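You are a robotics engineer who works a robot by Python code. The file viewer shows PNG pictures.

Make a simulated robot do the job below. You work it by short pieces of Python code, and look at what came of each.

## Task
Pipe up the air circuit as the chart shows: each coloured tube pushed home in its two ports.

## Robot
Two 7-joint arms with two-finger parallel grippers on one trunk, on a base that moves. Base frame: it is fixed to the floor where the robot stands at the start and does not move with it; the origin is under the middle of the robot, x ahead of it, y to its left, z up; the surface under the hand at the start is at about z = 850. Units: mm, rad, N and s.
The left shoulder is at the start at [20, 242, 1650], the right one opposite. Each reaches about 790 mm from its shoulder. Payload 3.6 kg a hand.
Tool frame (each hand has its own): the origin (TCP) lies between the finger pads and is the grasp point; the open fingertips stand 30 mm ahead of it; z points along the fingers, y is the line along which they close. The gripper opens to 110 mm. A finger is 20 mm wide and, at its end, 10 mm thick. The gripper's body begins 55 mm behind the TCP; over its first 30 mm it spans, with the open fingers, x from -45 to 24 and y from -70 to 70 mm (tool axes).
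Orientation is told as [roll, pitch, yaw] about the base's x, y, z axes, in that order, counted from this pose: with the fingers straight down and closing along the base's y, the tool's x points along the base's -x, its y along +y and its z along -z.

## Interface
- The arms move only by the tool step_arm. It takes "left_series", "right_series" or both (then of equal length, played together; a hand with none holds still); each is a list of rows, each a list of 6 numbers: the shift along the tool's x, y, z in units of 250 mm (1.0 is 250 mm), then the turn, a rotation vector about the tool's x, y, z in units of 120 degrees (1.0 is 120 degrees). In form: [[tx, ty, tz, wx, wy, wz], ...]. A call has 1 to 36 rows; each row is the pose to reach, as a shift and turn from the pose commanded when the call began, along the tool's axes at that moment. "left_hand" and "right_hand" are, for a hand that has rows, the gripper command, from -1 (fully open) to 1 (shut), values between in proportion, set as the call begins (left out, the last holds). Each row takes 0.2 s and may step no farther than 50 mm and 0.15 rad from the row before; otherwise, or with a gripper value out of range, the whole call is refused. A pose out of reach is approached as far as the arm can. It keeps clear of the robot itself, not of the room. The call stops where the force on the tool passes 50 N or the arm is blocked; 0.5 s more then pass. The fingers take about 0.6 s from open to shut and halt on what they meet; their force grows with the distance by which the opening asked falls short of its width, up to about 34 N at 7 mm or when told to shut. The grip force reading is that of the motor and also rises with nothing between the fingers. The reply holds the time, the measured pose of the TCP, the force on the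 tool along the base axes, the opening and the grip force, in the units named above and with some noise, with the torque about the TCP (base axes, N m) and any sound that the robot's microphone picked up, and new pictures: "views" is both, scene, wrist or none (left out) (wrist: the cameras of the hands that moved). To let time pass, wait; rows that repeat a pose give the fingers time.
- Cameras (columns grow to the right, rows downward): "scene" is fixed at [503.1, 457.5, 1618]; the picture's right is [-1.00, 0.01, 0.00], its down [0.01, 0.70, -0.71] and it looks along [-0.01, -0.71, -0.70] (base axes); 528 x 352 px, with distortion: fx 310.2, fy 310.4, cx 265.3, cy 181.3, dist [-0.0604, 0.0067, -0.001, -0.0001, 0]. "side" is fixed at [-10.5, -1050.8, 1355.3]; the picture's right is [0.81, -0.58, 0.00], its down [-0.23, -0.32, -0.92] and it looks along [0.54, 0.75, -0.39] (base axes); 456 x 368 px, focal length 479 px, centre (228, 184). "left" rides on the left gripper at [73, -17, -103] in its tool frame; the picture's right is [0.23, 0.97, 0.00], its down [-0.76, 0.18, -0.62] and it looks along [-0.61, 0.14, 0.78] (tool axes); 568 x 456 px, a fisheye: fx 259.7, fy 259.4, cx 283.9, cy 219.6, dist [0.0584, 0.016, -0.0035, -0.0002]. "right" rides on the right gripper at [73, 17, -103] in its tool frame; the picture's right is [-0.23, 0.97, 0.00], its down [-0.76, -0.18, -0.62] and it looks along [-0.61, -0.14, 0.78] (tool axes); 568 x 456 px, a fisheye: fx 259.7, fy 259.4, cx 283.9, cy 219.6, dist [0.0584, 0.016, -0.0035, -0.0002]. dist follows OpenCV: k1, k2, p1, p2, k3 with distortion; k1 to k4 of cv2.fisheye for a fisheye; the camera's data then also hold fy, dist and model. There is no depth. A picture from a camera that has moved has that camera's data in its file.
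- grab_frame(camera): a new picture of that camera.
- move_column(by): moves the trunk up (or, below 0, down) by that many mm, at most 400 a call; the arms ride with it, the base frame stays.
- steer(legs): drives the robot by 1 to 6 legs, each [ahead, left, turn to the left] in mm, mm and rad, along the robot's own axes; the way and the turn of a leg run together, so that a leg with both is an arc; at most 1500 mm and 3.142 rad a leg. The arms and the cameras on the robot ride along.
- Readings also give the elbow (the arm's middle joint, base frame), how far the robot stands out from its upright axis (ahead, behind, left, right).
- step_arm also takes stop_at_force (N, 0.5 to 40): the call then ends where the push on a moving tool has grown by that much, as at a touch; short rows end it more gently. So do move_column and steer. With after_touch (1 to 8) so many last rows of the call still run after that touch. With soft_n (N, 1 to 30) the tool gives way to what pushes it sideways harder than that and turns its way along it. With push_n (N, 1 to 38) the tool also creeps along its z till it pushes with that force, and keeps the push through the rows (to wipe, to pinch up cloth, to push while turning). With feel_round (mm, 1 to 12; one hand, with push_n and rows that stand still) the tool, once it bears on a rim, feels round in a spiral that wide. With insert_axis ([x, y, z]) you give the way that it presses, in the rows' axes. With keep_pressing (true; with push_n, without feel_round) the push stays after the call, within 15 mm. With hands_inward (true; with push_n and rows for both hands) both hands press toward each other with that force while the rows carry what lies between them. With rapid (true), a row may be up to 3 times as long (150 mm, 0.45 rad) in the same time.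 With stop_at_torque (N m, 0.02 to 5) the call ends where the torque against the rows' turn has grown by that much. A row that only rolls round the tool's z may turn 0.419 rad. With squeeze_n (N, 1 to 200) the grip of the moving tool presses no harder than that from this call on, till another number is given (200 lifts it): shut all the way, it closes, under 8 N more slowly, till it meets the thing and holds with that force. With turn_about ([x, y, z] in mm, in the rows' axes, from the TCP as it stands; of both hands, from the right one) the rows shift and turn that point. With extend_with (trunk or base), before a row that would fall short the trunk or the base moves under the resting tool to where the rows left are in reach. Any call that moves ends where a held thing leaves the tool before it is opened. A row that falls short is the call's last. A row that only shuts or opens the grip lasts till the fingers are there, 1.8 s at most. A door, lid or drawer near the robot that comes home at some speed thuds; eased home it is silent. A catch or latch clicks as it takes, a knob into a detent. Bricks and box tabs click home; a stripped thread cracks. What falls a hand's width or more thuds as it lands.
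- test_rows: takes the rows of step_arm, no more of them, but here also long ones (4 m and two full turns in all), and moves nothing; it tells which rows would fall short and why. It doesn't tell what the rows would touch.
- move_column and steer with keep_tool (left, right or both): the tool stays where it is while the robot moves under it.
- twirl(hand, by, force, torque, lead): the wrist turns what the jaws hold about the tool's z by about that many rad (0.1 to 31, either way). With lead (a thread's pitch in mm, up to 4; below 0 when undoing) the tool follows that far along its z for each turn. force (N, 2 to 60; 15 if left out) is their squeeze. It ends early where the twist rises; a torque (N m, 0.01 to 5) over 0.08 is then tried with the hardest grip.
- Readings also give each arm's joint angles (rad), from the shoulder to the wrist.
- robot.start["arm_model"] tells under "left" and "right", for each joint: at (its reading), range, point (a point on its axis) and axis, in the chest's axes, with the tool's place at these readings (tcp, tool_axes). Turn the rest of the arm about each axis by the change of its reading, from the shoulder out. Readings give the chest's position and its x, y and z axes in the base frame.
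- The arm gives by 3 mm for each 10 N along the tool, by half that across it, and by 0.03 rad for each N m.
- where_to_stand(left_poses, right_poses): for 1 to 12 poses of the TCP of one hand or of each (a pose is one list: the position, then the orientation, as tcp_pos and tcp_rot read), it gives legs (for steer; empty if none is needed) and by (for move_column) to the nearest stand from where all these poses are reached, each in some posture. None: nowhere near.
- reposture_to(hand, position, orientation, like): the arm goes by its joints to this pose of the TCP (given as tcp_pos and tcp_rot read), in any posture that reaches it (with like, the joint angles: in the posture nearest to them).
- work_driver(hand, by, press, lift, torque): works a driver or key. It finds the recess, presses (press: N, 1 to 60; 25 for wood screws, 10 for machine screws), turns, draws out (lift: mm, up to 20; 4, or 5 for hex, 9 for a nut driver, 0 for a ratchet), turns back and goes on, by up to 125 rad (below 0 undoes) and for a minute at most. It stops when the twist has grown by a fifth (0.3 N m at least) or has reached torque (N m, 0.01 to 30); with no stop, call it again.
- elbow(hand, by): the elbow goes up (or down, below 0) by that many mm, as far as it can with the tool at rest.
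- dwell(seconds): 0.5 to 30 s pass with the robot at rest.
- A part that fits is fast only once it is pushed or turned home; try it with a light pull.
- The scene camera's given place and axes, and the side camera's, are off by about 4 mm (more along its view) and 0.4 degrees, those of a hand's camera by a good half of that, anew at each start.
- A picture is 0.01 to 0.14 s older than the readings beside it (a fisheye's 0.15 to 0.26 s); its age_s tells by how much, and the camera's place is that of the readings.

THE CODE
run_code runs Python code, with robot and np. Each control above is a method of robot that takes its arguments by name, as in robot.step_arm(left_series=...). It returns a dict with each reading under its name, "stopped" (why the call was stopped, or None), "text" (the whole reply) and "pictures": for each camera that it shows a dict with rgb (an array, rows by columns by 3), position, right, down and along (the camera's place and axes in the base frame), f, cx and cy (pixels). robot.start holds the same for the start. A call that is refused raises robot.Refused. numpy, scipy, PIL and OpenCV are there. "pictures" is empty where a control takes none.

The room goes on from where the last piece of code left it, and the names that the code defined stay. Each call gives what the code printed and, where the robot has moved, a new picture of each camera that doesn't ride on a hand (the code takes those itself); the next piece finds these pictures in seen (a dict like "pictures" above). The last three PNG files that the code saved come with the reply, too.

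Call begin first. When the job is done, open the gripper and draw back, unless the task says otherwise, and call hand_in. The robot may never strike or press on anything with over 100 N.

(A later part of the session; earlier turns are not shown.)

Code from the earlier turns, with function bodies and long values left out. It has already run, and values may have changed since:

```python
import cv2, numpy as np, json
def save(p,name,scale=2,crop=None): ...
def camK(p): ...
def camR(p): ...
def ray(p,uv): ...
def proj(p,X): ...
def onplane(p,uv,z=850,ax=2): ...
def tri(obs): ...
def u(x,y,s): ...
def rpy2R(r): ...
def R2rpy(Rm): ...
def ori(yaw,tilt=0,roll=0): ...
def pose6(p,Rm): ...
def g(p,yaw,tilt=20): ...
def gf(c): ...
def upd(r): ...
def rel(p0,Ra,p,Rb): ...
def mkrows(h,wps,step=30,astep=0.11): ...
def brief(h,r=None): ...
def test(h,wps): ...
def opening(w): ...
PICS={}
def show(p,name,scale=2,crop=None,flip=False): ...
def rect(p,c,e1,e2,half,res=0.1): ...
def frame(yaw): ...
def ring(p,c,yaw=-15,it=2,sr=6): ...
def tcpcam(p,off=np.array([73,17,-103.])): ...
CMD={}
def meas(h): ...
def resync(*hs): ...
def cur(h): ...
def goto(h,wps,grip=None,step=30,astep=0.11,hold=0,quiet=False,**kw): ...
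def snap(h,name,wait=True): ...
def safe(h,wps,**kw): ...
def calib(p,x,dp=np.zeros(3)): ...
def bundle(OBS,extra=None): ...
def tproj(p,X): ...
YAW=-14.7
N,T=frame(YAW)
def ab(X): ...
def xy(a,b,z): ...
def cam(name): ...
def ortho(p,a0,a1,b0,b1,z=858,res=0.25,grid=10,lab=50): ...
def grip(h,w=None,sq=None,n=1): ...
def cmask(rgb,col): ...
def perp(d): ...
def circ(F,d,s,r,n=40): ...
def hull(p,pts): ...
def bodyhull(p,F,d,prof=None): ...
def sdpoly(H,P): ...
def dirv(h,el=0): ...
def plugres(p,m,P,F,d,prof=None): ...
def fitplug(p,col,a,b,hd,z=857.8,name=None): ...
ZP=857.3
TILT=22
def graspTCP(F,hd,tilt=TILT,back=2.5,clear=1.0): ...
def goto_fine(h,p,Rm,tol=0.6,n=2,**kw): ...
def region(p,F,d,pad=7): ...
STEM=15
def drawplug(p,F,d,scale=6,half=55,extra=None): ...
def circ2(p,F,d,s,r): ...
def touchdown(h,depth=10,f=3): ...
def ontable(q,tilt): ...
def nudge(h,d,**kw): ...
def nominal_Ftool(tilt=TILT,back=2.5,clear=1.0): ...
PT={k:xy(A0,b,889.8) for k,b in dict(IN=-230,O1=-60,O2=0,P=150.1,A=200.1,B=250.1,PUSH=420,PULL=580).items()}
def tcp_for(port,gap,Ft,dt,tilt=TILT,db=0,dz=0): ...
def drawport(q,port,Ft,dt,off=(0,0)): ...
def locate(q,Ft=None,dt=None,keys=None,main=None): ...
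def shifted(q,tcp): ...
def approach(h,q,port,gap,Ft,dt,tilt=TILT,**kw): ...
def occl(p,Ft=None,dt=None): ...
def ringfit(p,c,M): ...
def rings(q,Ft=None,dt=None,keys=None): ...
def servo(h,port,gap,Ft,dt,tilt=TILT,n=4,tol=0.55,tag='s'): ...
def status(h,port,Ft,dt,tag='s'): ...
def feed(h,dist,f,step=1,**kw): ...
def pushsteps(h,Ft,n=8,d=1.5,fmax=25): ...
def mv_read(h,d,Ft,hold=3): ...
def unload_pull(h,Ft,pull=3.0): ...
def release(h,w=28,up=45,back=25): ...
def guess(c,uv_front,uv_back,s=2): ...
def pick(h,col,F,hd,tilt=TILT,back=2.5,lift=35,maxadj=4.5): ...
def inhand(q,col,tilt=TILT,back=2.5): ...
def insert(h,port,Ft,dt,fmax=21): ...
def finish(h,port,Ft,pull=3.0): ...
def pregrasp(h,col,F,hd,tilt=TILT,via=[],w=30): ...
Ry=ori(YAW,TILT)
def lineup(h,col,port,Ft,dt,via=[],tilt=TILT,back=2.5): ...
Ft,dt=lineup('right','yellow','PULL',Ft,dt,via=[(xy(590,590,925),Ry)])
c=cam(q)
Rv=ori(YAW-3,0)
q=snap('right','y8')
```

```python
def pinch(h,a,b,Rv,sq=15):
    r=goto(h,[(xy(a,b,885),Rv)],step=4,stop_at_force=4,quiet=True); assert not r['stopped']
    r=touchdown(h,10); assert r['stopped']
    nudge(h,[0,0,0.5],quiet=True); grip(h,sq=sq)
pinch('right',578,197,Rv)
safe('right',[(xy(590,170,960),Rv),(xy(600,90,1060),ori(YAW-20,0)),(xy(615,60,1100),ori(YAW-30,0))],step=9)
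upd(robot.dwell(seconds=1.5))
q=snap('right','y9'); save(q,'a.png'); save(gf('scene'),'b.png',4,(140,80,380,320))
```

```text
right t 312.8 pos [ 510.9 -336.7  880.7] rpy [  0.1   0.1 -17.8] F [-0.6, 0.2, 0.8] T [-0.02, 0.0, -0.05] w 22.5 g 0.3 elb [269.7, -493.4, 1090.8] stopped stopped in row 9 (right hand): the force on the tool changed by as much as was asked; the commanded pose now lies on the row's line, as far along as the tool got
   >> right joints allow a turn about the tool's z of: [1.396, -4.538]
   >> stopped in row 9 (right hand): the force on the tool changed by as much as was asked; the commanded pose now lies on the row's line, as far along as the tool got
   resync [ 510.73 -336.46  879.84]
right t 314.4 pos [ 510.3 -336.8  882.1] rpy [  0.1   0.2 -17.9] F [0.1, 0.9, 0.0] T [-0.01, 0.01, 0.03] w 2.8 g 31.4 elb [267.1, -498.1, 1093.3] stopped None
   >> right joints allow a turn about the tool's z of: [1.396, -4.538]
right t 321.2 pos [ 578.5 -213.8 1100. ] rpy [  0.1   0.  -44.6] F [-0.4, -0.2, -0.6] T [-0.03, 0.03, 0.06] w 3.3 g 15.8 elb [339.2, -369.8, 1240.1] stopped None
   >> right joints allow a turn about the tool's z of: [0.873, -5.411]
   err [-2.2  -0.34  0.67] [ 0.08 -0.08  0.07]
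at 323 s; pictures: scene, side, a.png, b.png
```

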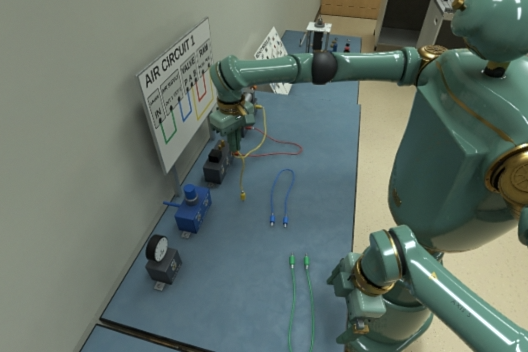

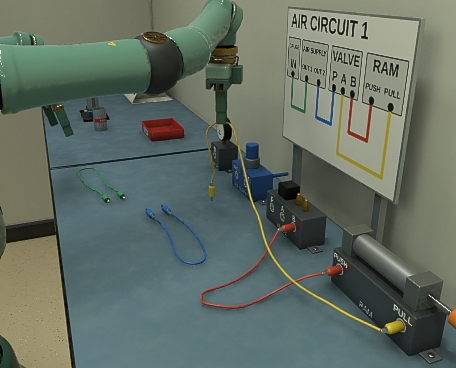

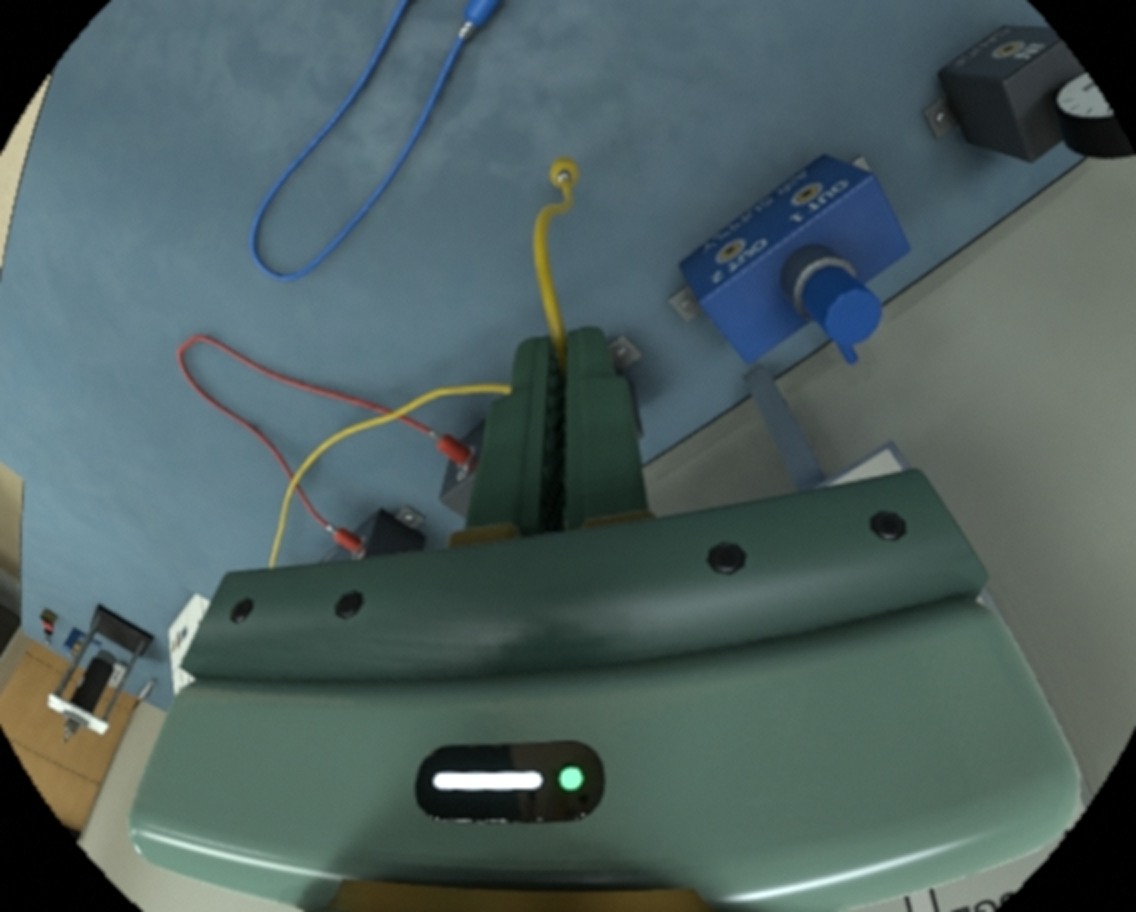

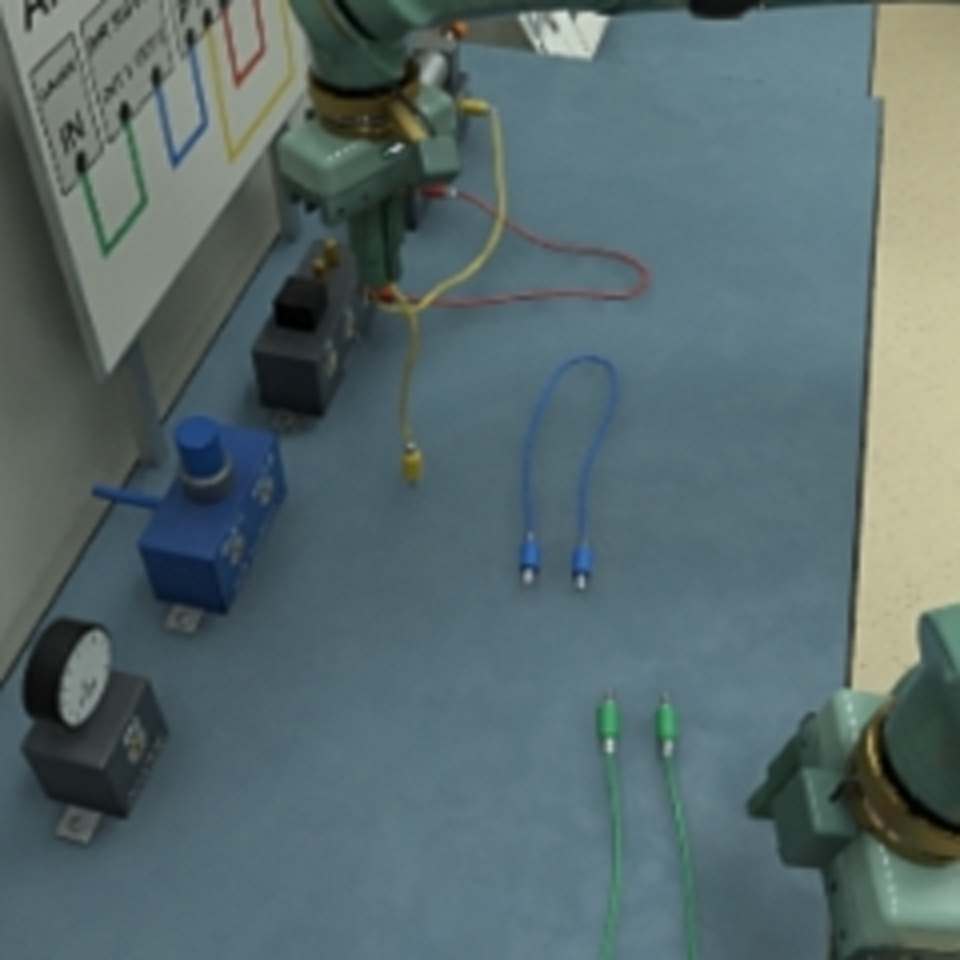

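```python
sd=gf('side');sc=gf('scene')
X,e=tri([(sd,(211.8,192)),(sc,(140+411/4,80+465/4))]); print('plug centre',ab(X),e)
drop=X[2]-28-850; print(drop)
Rq=ori(YAW-30,0); z0=1100-drop
safe('right',[(xy(625,62,z0+3),Rq),(xy(622,95,z0-12),Rq),(xy(605,160,z0-80),Rq),(xy(575,235,890),ori(YAW-35,0))],step=8)
q=snap('right','y10'); save(q,'a.png'); save(gf('scene'),'b.png',4,(140,80,380,320))
```

```text
plug centre [591.69  46.77 905.07] [array([ 1.9, -1. ]), array([1.4, 0.8])]
27.071650457604733
Traceback (most recent call last):
  File "code53", line 6, in <module>
    safe('right',[(xy(625,62,z0+3),Rq),(xy(622,95,z0-12),Rq),(xy(605,160,z0-80),Rq),(xy(575,235,890),ori(YAW-35,0))],step=8)
    ~~~~^^^^^^^^^^^^^^^^^^^^^^^^^^^^^^^^^^^^^^^^^^^^^^^^^^^^^^^^^^^^^^^^^^^^^^^^^^^^^^^^^^^^^^^^^^^^^^^^^^^^^^^^^^^^^^^^^^^^
  File "code10", line 30, in safe
    return goto(h,wps,**kw)
  File "code10", line 12, in goto
    assert len(rows)<=36,len(rows)
           ^^^^^^^^^^^^^
AssertionError: 38
at 323 s; pictures: scene, side
```

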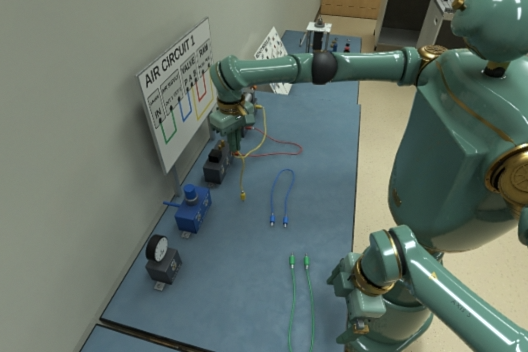

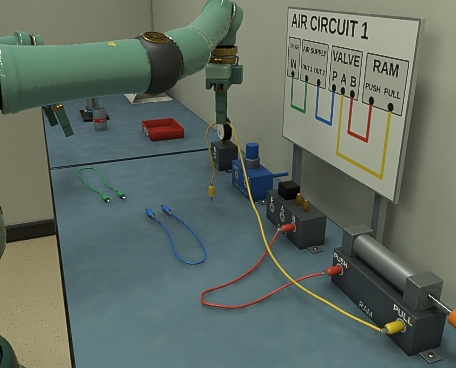

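```python
safe('right',[(xy(625,62,z0+3),Rq),(xy(622,95,z0-12),Rq),(xy(605,160,z0-80),Rq),(xy(575,235,890),ori(YAW-35,0))],step=9)
q=snap('right','y10'); save(q,'a.png'); save(gf('scene'),'b.png',4,(140,80,380,320))
```

```text
right t 330.5 pos [ 497.1 -373.9  890.4] rpy [ -0.1   0.1 -49.7] F [0.1, -0.1, 0.2] T [0.01, 0.01, 0.07] w 3.3 g 15.1 elb [255.5, -533.9, 1107.2] stopped None
   >> right joints allow a turn about the tool's z of: [0.873, -5.061]
   err [ 0.44 -1.41 -1.31] [0.01 0.16 0.02]
at 331 s; pictures: scene, side, a.png, b.png
```

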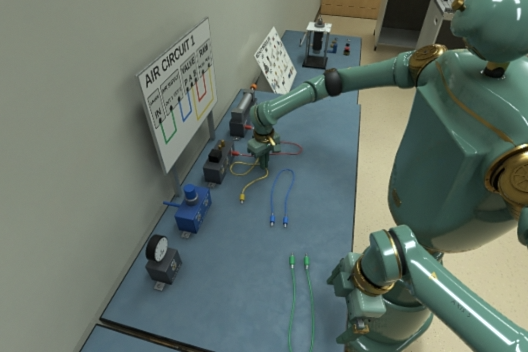

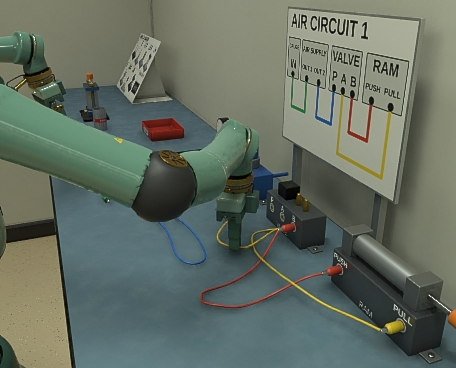

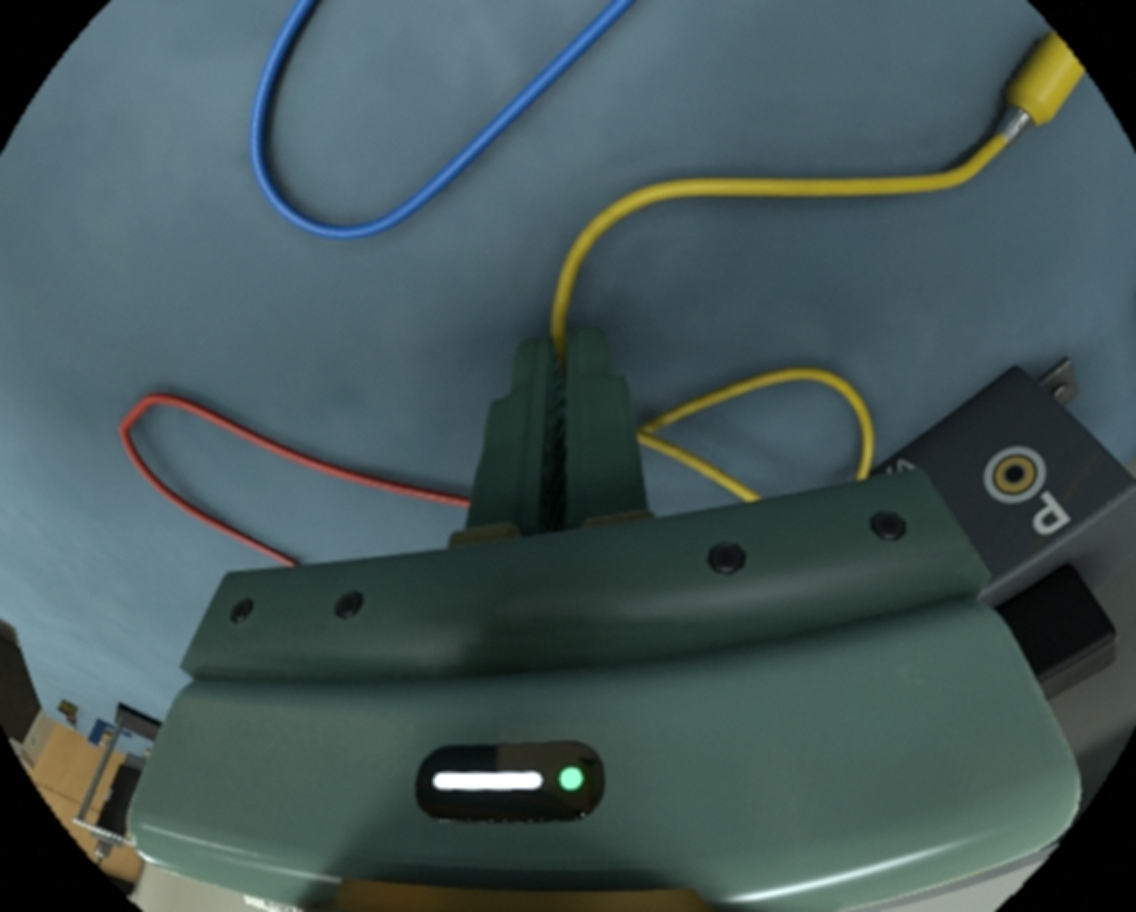

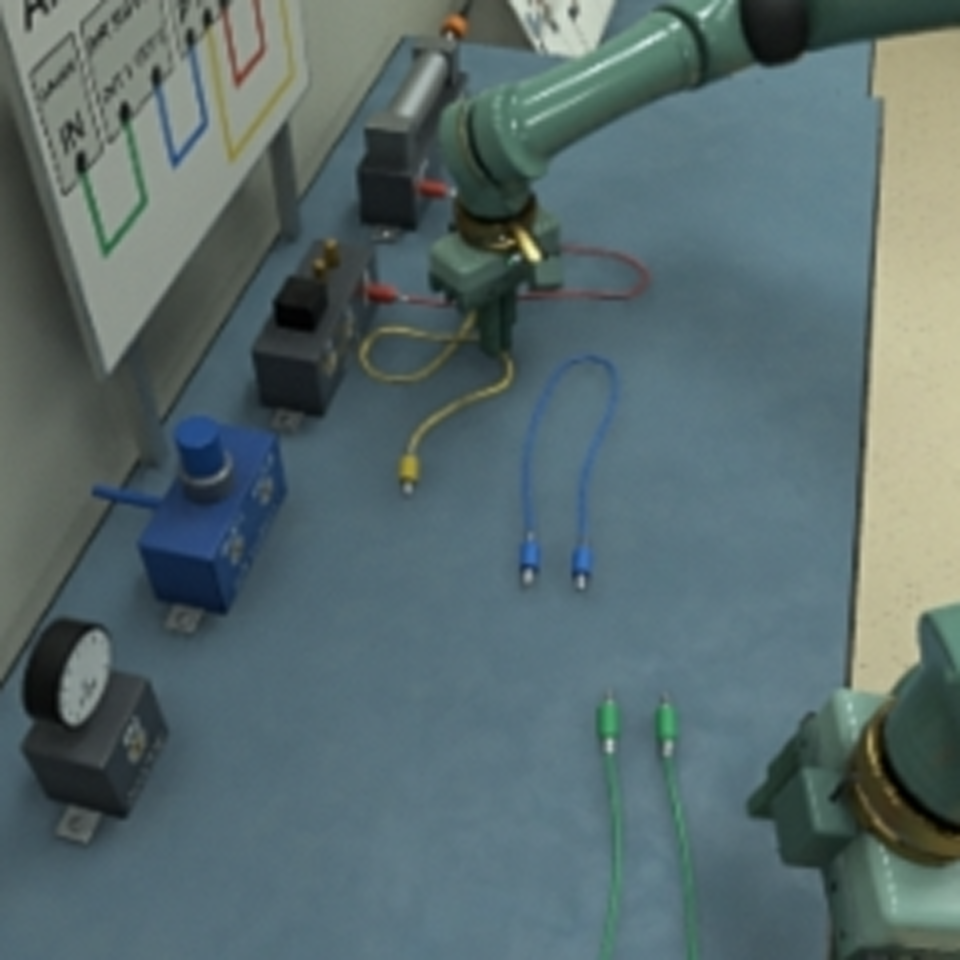

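```python
nudge('right',[0,0,-6],quiet=True)
grip('right',18,200,3)
nudge('right',[0,0,70],step=12,quiet=True)
safe('right',[(xy(590,130,955),ori(30,10)),(xy(600,85,945),ori(80,15))],grip=opening(34),quiet=True)
q=snap('right','y11'); save(q,'a.png'); c=cam(q)
save(ortho(c,540,700,0,260,857,0.3,10,20),'b.png',1)
```

```text
right t 332.7 pos [ 496.8 -374.4  883.5] rpy [ -0.1   0.1 -49.7] F [-0.1, -0.2, -0.2] T [-0.01, -0.03, 0.02] w 18.7 g 0.0 elb [257.1, -531.4, 1109.0] stopped None
   >> right joints allow a turn about the tool's z of: [0.873, -5.061]
at 340 s; pictures: scene, side, a.png, b.png
```

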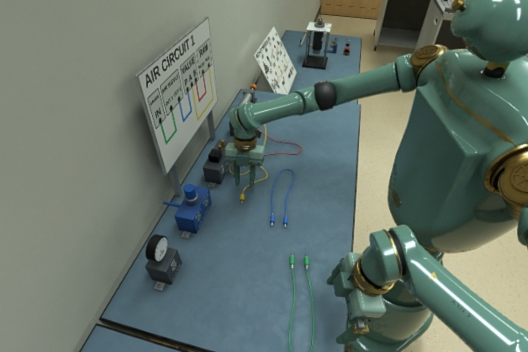

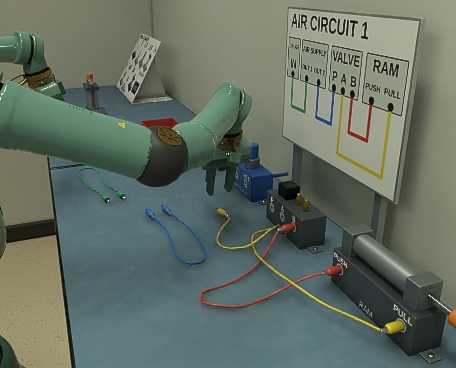

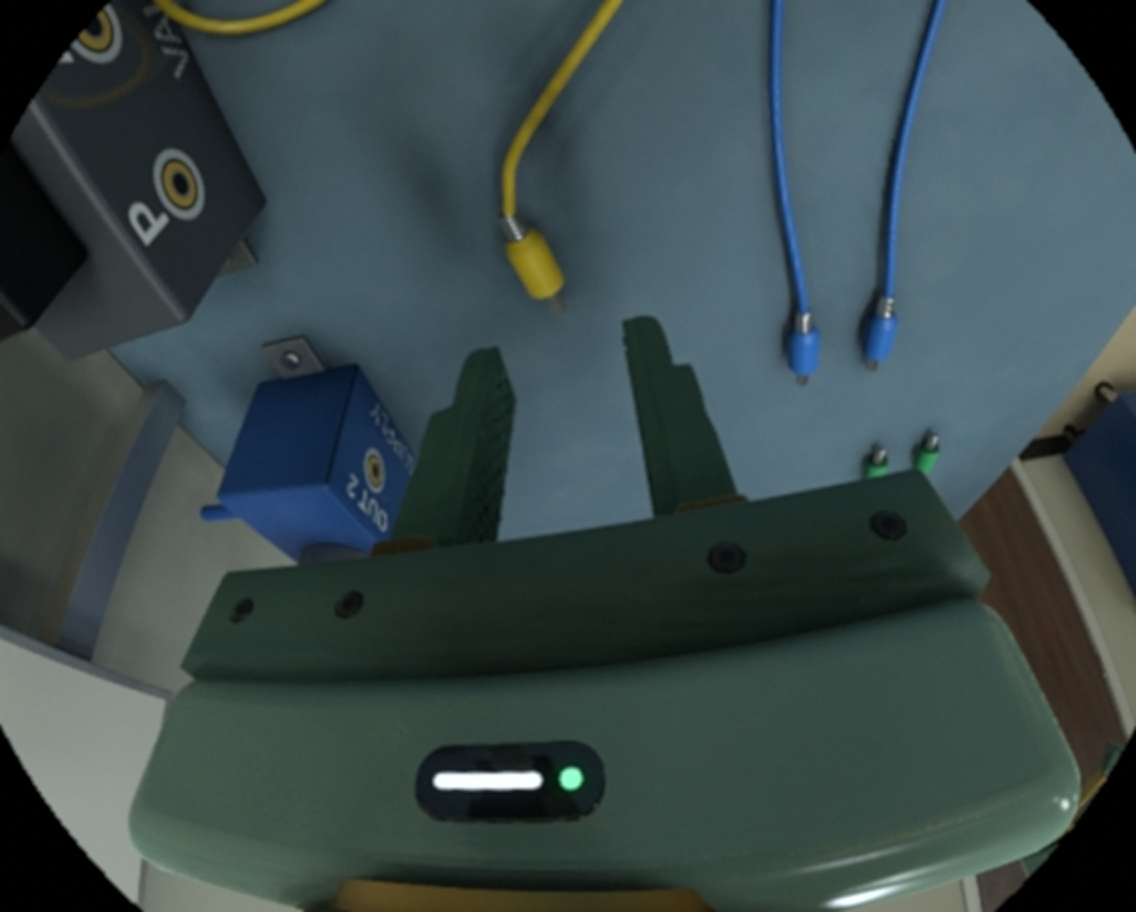

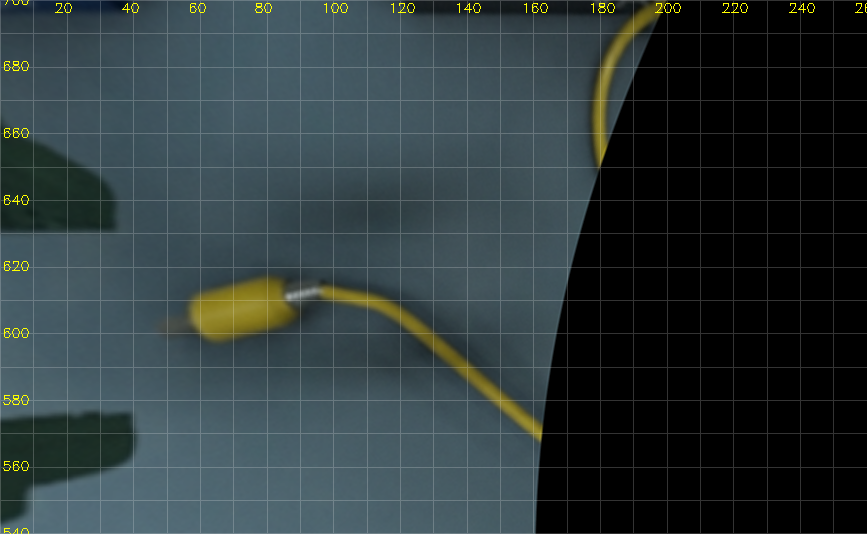

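```python
F,hd,i1=fitplug(c,'yellow',605,63,87,ZP)
F,hd=pregrasp('right','yellow',F,hd)
Ft,dt=pick('right','yellow',F,hd)
Ft,dt=inhand(PICS['held'],'yellow')
```

```text
plug yellow a,b,heading [604.7   63.1   89.42] rms 0.08
plug yellow a,b,heading [604.08  64.53  89.63] rms 0.064
right t 345.0 pos [ 567.4 -237.8  881.8] rpy [ -0.1 -22.   89.4] F [0.2, -0.2, 1.6] T [0.05, -0.03, 0.0] w 30.7 g 0.0 elb [297.6, -410.0, 1095.5] stopped stopped in row 9 (right hand): the force on the tool changed by as much as was asked; the commanded pose now lies on the row's line, as far along as the tool got
   >> right joints allow a turn about the tool's z of: [3.665, -2.269]
   >> stopped in row 9 (right hand): the force on the tool changed by as much as was asked; the commanded pose now lies on the row's line, as far along as the tool got
   resync [ 569.45 -239.03  880.68]
touch at [611.31  87.27 880.48] [1.1, 1.5, 0.4]
z corr 0.48
plug yellow a,b,heading [606.74  64.66  89.22] rms 0.123
adjust [ 0.97 -0.28  1.3 ] yaw diff -0.2
right t 346.6 pos [ 569.2 -239.7  883.3] rpy [  0.1 -22.2  89.8] F [-0.9, -0.2, 0.9] T [0.0, 0.01, -0.02] w 13.6 g 33.9 elb [299.3, -409.0, 1092.5] stopped None
   >> right joints allow a turn about the tool's z of: [3.665, -2.269]
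in-hand shift -0.4 rms 0.12 226
at 349 s; pictures: scene, side, b.png, a.png
```

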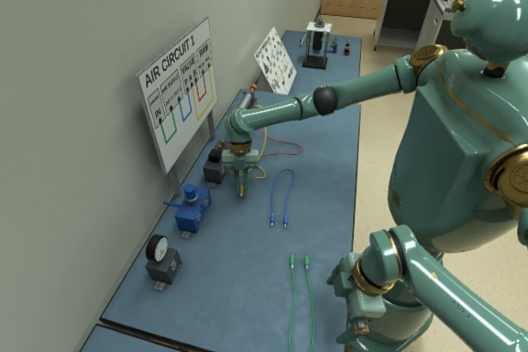

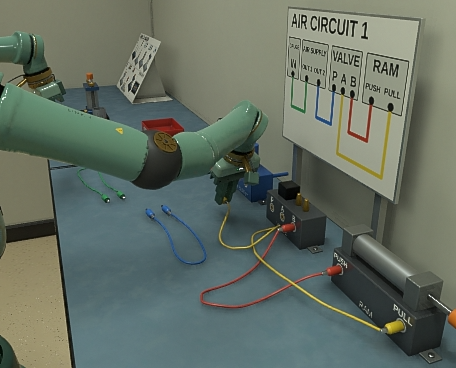

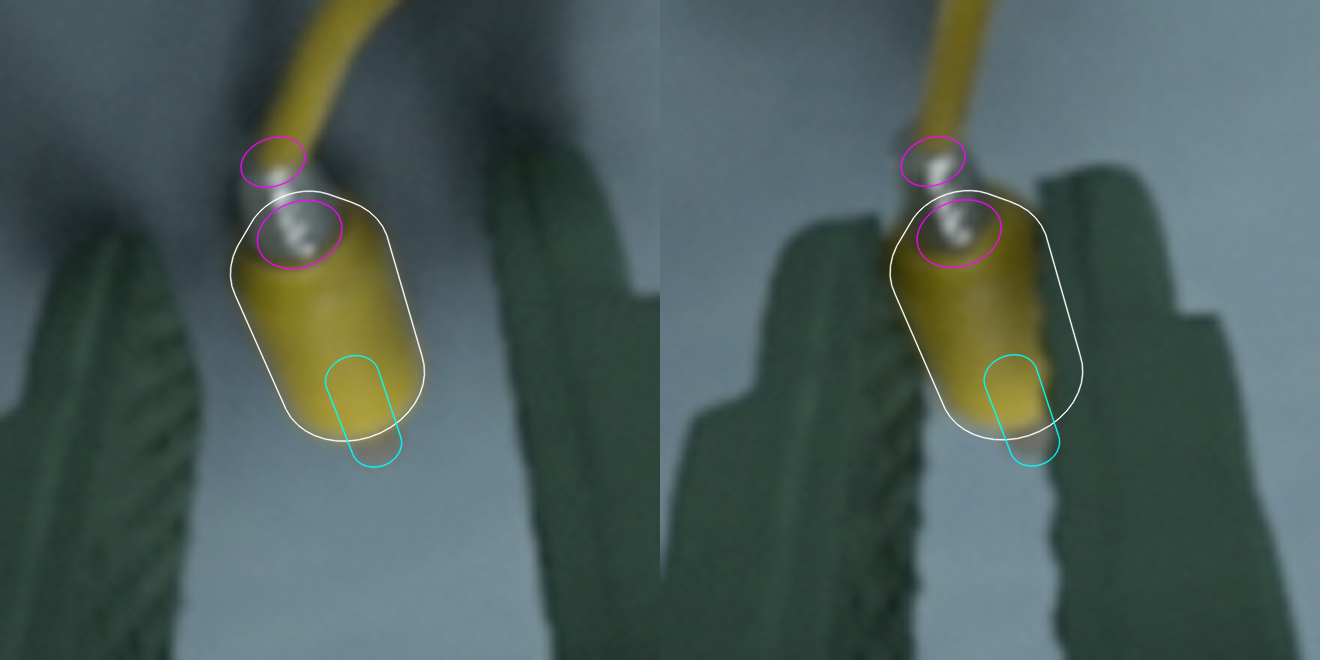

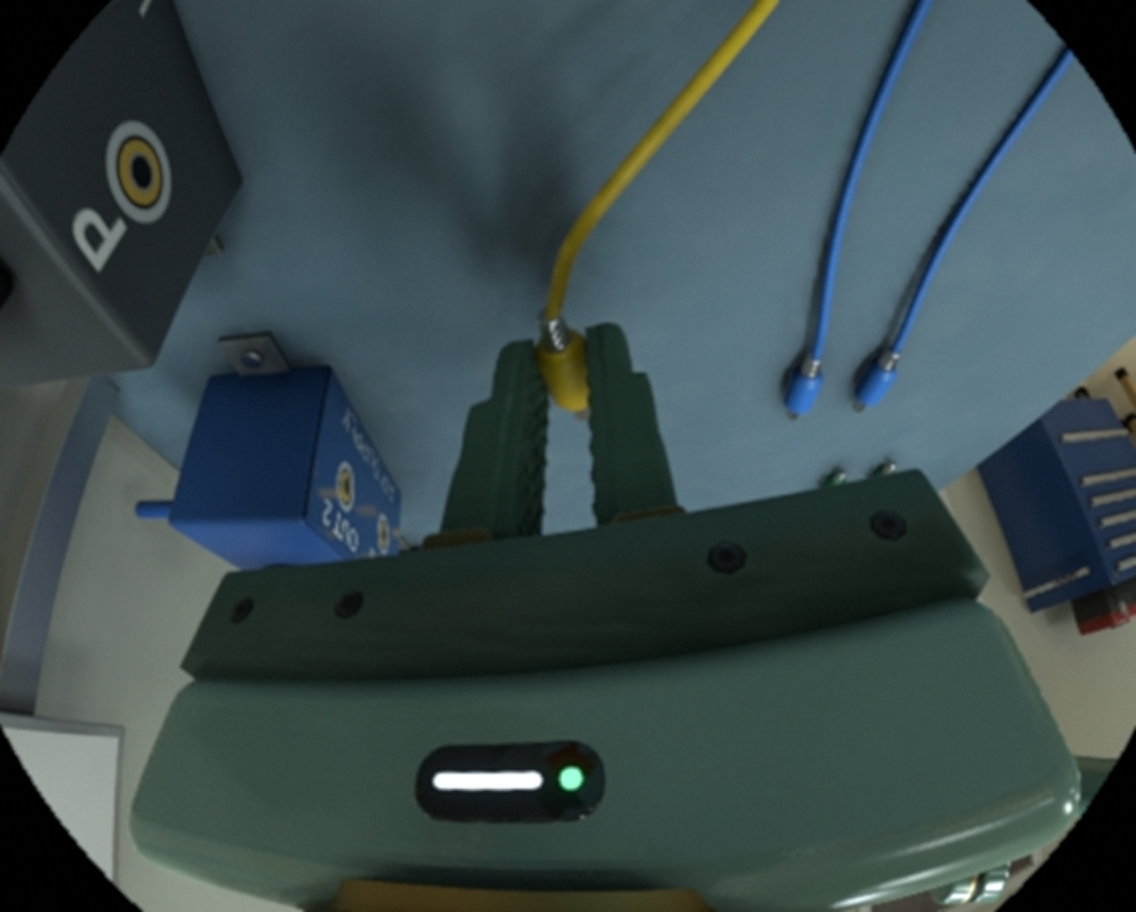

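```python
p0,R_=cur('right')
safe('right',[(xy(585,100,945),ori(70,TILT)),(xy(540,170,960),ori(20,TILT)),(xy(520,240,950),Ry)],step=12,quiet=True)
Ft,dt=lineup('right','yellow','A',Ft,dt,via=[(xy(590,205,930),Ry)])
save(gf('scene'),'c.png',4,(140,80,380,320))
```

```text
in-hand shift 0.0 rms 0.085 237
  rings O2 [-0.11 -0.13] u0.04 v1.00 | P [ 0.27 -0.48] u0.03 v0.77 | A [ 0.56 -0.56] u0.04 v0.59
  correction a,b,z [ 0.75 -0.39  0.08] cost 1.3
  tip now [676.03 192.3  889.65] axis [ 1.   -0.01 -0.01]
   err [-0.07 -2.52  2.26] [-0.21 -0.18 -0.32]
  rings O2 [-0.03  1.15] u0.06 v1.00 | P [0.6  1.03] u0.04 v1.00 | A [0.79 1.03] u0.01 v0.18
  correction a,b,z [ 0.53 -0.76 -1.38] cost 0.8
tip [695.9  202.07 890.93] error [-0.2  -1.97 -1.13] axis [1.   0.01 0.  ]
  rings O2 [-0.05 -1.25] u0.05 v1.00 | P [ 0.07 -1.4 ] u0.04 v1.00 | A [ 0.23 -1.44] u0.02 v0.32
  correction a,b,z [ 0.31 -0.16  1.21] cost 0.4
tip [695.59 199.6  889.23] error [0.11 0.5  0.57] axis [1.   0.01 0.  ]
  rings O2 [-0.06 -1.25] u0.05 v1.00 | P [ 0.06 -1.4 ] u0.03 v1.00 | A [ 0.25 -1.49] u0.02 v0.32
  correction a,b,z [ 0.34 -0.17  1.23] cost 0.5
tip [695.66 199.69 889.24] error [0.04 0.41 0.56] axis [1.   0.01 0.  ]
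  rings O2 [0.75 0.23] u0.05 v1.00 | P [0.39 0.14] u0.03 v1.00 | A [0.17 0.11] u0.02 v0.27
  correction a,b,z [-0.4  -0.26  0.12] cost 0.3
tip [695.54 201.19 889.64] error [ 0.16 -1.09  0.16] axis [1.   0.01 0.  ]
  rings O2 [ 0.77 -0.62] u0.05 v1.00 | P [ 0.52 -0.42] u0.03 v1.00 | A [ 0.44 -0.36] u0.03 v0.30
  correction a,b,z [-0.25 -0.42  0.54] cost 1.1
tip [695.3  198.75 890.15] error [ 0.4   1.35 -0.35] axis [1.   0.01 0.  ]
right t 362.0 pos [ 585.4 -358.7  915.5] rpy [ -0.2 -22.2 -15. ] F [0.9, 0.1, -0.2] T [0.0, -0.03, 0.0] w 13.6 g 34.6 elb [267.4, -491.5, 1088.2] stopped None
at 362 s; pictures: scene, side, b.png, a.png, c.png
```

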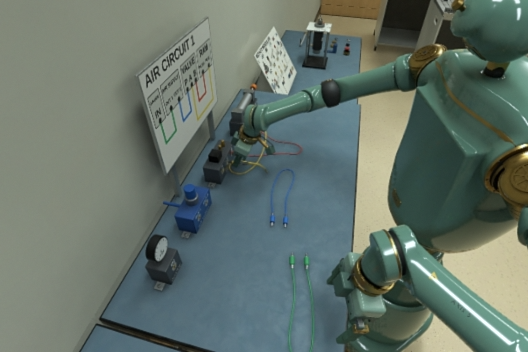

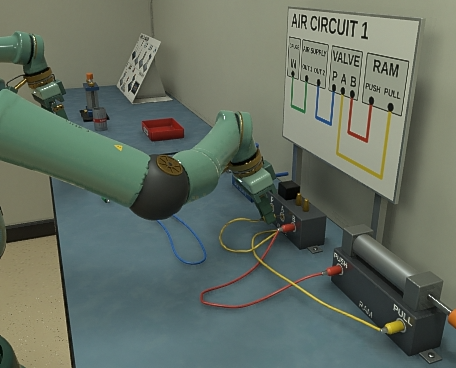

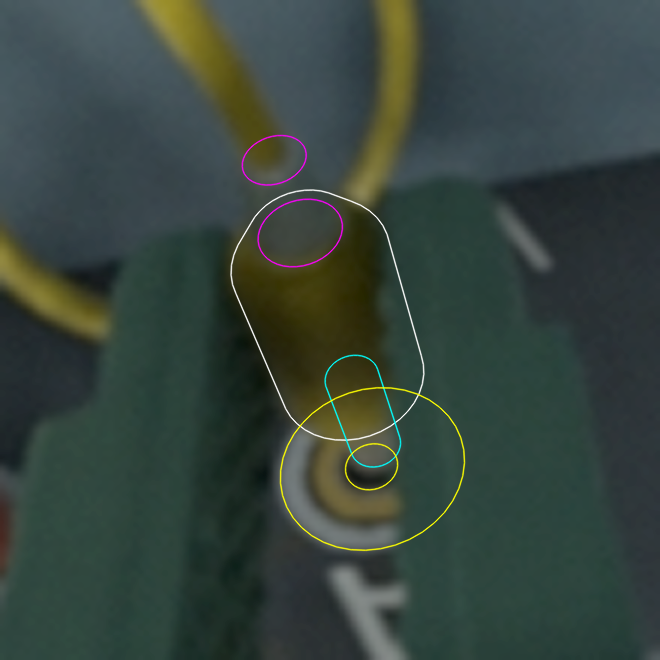

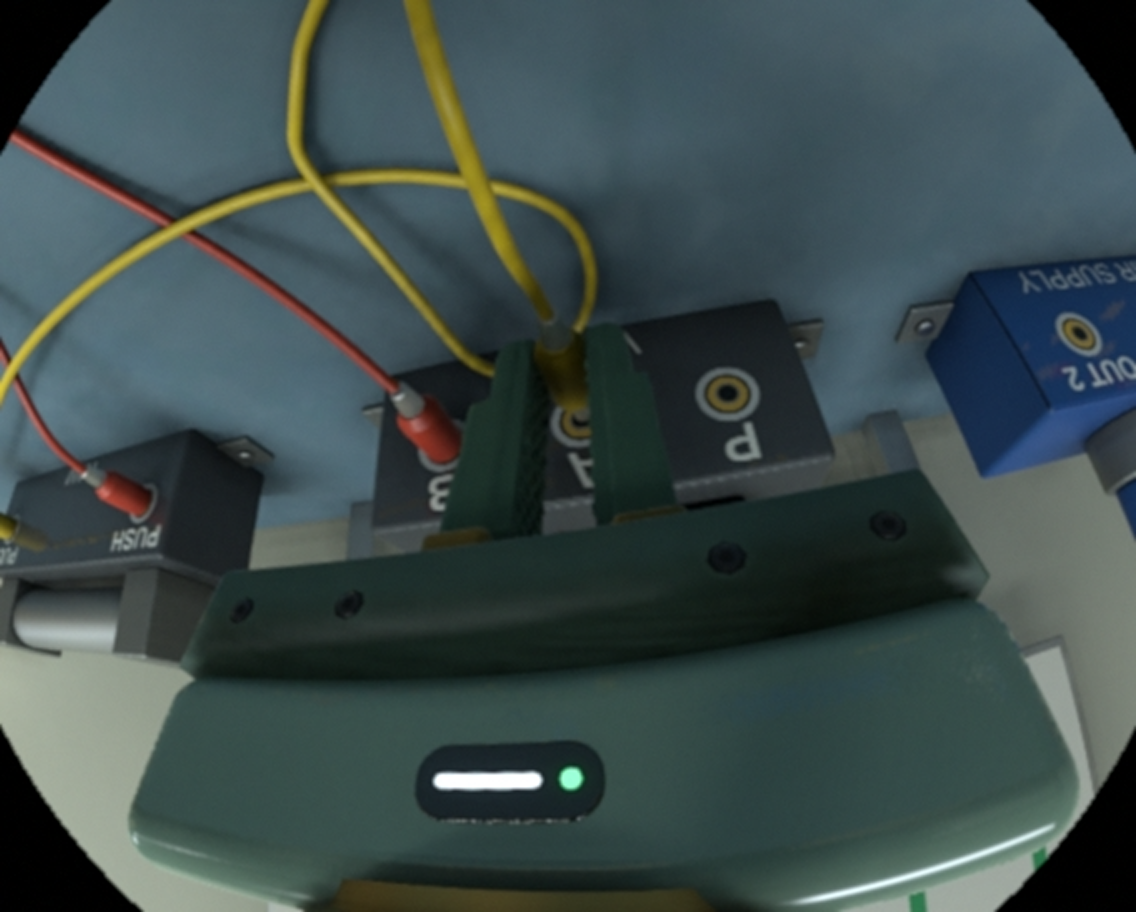

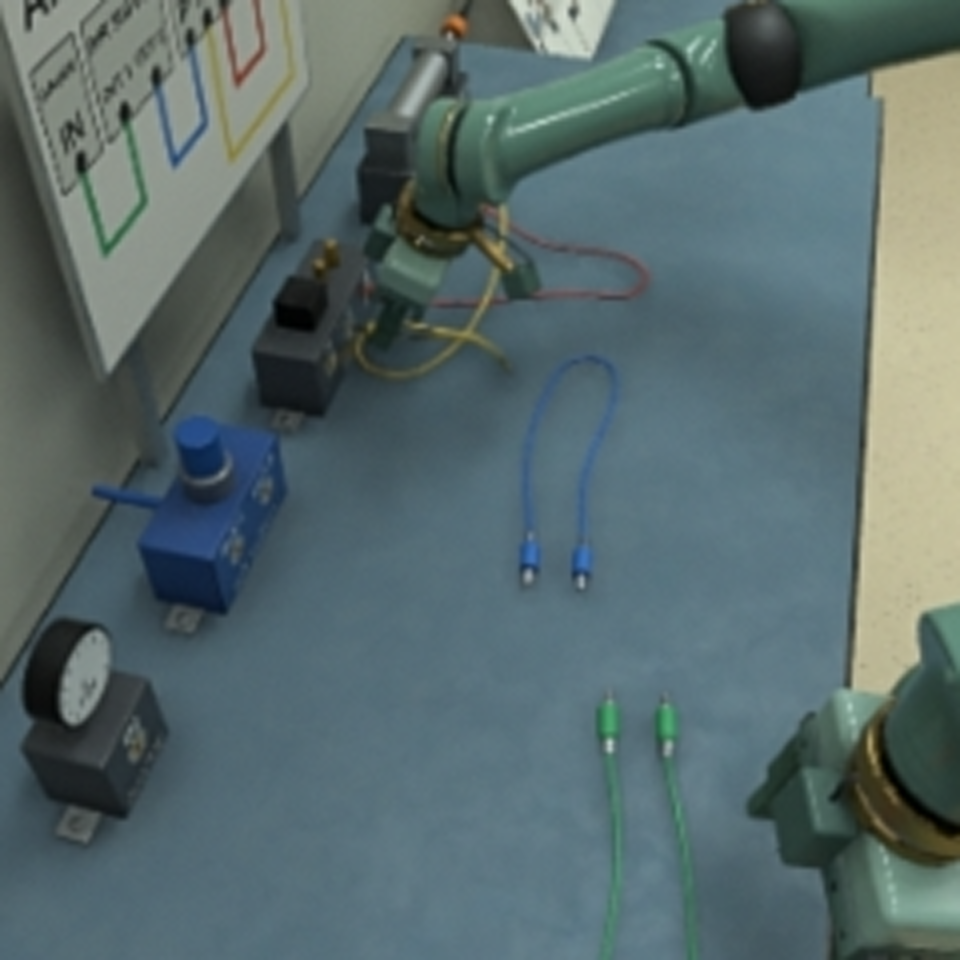

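```python
def servo(h,port,gap,Ft,dt,tilt=TILT,n=6,tol=0.65,tag='s',gain=0.65):
    for i in range(n+1):
        q=snap(h,tag); tc=locate(q,Ft,dt,main=port); tip=tc+q['Rt']@(Ft+STEM*dt); e=ab(PT[port]-N*gap-tip)
        print('tip',ab(tip),'error',e,'axis',ab(q['Rt']@dt))
        CMD[h]=(tc,CMD[h][1])
        if (np.hypot(e[1],e[2])<tol and abs(e[0])<1.5) or i==n: break
        r=nudge(h,xy(*e)*gain,step=5,hold=1,quiet=True)
        if r['stopped']: break
    q=shifted(q,tc); q['err']=e; return q
q=servo('right','A',3,Ft,dt)
if np.hypot(*q['err'][1:])<0.8: insert('right','A',Ft,dt)
```

```text
rings O2 [ 0.51 -0.64] u0.05 v1.00 | P [ 0.37 -0.43] u0.04 v1.00 | A [ 0.35 -0.38] u0.03 v0.30
  correction a,b,z [-0.16 -0.35  0.51] cost 0.4
tip [695.29 198.84 890.12] error [ 0.41  1.26 -0.32] axis [1.   0.01 0.  ]
  rings O2 [ 0.22 -0.31] u0.05 v1.00 | P [ 0.68 -0.43] u0.04 v1.00 | A [ 1.01 -0.42] u0.02 v0.28
  correction a,b,z [ 0.61 -0.88  0.02] cost 0.6
tip [696.08 199.55 890.03] error [-0.38  0.55 -0.23] axis [1.   0.01 0.  ]
right t 367.4 pos [ 598.1 -363.2  915.1] rpy [ -0.3 -21.9 -15. ] F [-2.7, -0.5, -1.7] T [0.01, 0.12, -0.07] w 13.6 g 33.7 elb [277.8, -484.0, 1094.7] stopped stopped in row 17 (right hand): the force on the tool changed by as much as was asked; the commanded pose now lies on the row's line, as far along as the tool got
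   >> right joints allow a turn about the tool's z of: [2.618, -4.363]
   >> stopped in row 17 (right hand): the force on the tool changed by as much as was asked; the commanded pose now lies on the row's line, as far along as the tool got
   resync [ 598.19 -363.8   915.82]
  rings P [0.67 2.31] u0.03 v1.00
  correction a,b,z [-1.08 -0.38 -1.44] cost 2.2
front face [692.93 200.11 889.59] gap to port face 5.8 force abz [-0.82  2.39 -3.7 ] T [-0.04, 0.18, -0.09] w 13.6 reading [693.69 199.77 890.27]
0 face(read) [693.67 199.67 890.25] cam [692.51 199.01 890.04] F [-3.88  2.16 -0.7 ] T [0.03, 0.16, -0.11] w 13.6 []
1 face(read) [692.89 200.21 890.  ] cam [692.91 200.94 891.03] F [-9.04  2.99 -1.4 ] T [-0.03, 0.26, -0.14] w 13.6 []
2 face(read) [694.7  199.58 890.03] cam [694.29 200.88 889.19] F [-11.4    4.23  -1.5 ] T [-0.02, 0.36, -0.14] w 13.6 []
3 face(read) [694.87 199.59 889.99] cam [694.4  200.67 889.02] F [-12.23   5.79  -1.7 ] T [-0.02, 0.38, -0.16] w 13.6 []
4 face(read) [697.12 200.79 890.63] cam [695.25 200.32 890.04] F [-9.57  2.92 -1.9 ] T [-0.01, 0.3, -0.12] w 13.6 []
5 face(read) [698.27 199.66 889.43] cam [697.91 200.96 890.64] F [-10.41   3.66  -1.8 ] T [-0.04, 0.33, -0.12] w 13.6 ['heard: snap']
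6 face(read) [698.42 199.78 889.47] cam [697.99 199.9  889.41] F [-16.07   5.35  -1.2 ] T [-0.03, 0.39, -0.12] w 13.6 []
7 face(read) [698.46 199.73 889.52] cam [698.44 200.02 890.22] F [-21.82   4.69   0.1 ] T [-0.02, 0.48, -0.11] w 13.6 []
  rings P [-0.03  0.21] u0.04 v1.00
  correction a,b,z [-0.09  0.04 -0.13] cost 0.0
front face [698.35 200.07 890.08] gap to port face 0.4 force abz [-22.37   5.35   0.2 ] T [0.03, 0.44, -0.1] w 13.6 reading [698.46 199.73 889.52]
at 377 s; pictures: scene, side, b.png
```

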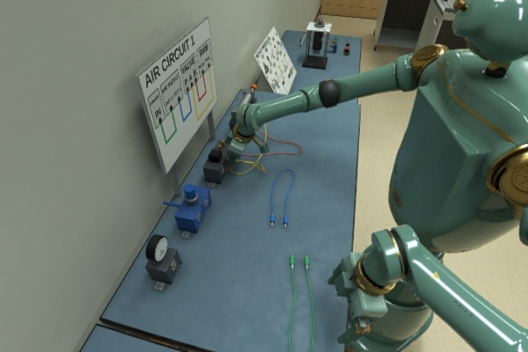

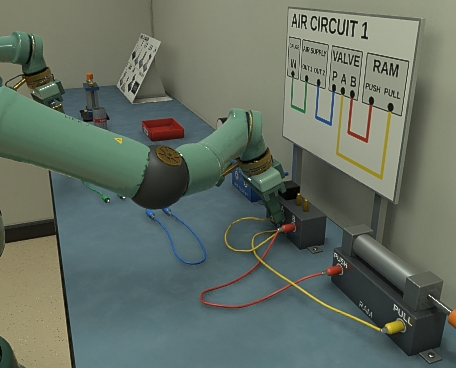

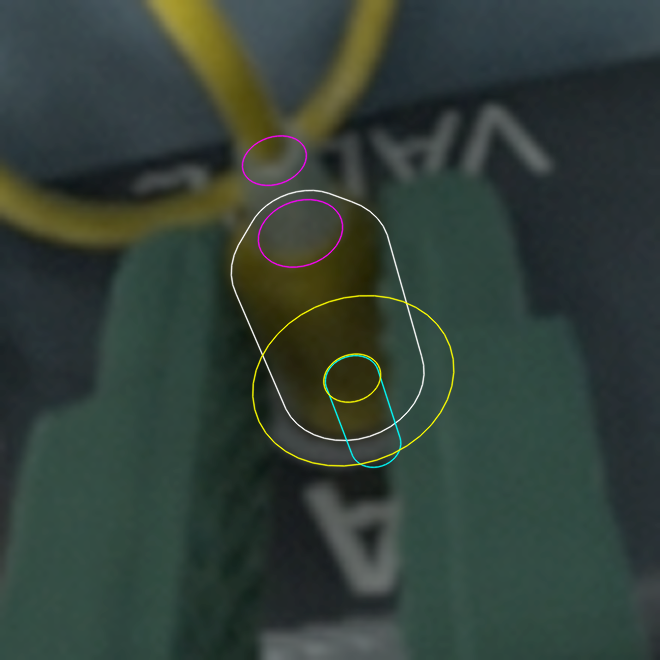

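```python
finish('right','A',Ft); resync('right')
safe('right',[(xy(620,170,975),Ry)],quiet=True)
q=snap('right','z1'); save(q,'c.png')
safe('right',[(xy(530,80,970),ori(35,15)),(xy(485,25,940),ori(84,15))],grip=opening(30),quiet=True)
q=snap('right','b1'); save(q,'a.png'); c=cam(q)
F,hd,i1=fitplug(c,'blue',490,-2,82,ZP); Fn,hn,i2=fitplug(c,'blue',450,4,82,ZP); save(np.hstack([i1,i2]),'b.png',1)
```

```text
face(read) [698.4  199.8  889.45] cam [698.89 201.06 889.94] F [-7.25  4.69 -0.3 ] w 13.6 []
  face(read) [698.4  199.64 889.36] cam [699.2  199.57 891.03] F [ 1.55  4.35 -2.1 ] w 13.6 []
  face(read) [698.43 199.73 889.35] cam [697.88 200.09 890.43] F [ 3.86  2.5  -1.8 ] w 13.6 []
  face(read) [698.47 199.7  889.41] cam [697.8  200.07 890.37] F [ 1.13  3.12 -1.5 ] w 13.6 []
right t 382.3 pos [ 604.  -362.7  915.1] rpy [ -0.2 -22.1 -14.7] F [-0.6, -0.4, -0.3] T [-0.01, 0.0, -0.04] w 28.8 g 0.1 elb [275.8, -477.0, 1098.4] stopped None
   >> right joints allow a turn about the tool's z of: [1.745, -4.363]
plug blue a,b,heading [488.78   1.07  86.  ] rms 0.048
plug blue a,b,heading [449.17   5.66  83.37] rms 0.046
at 390 s; pictures: scene, side, c.png, a.png, b.png
```

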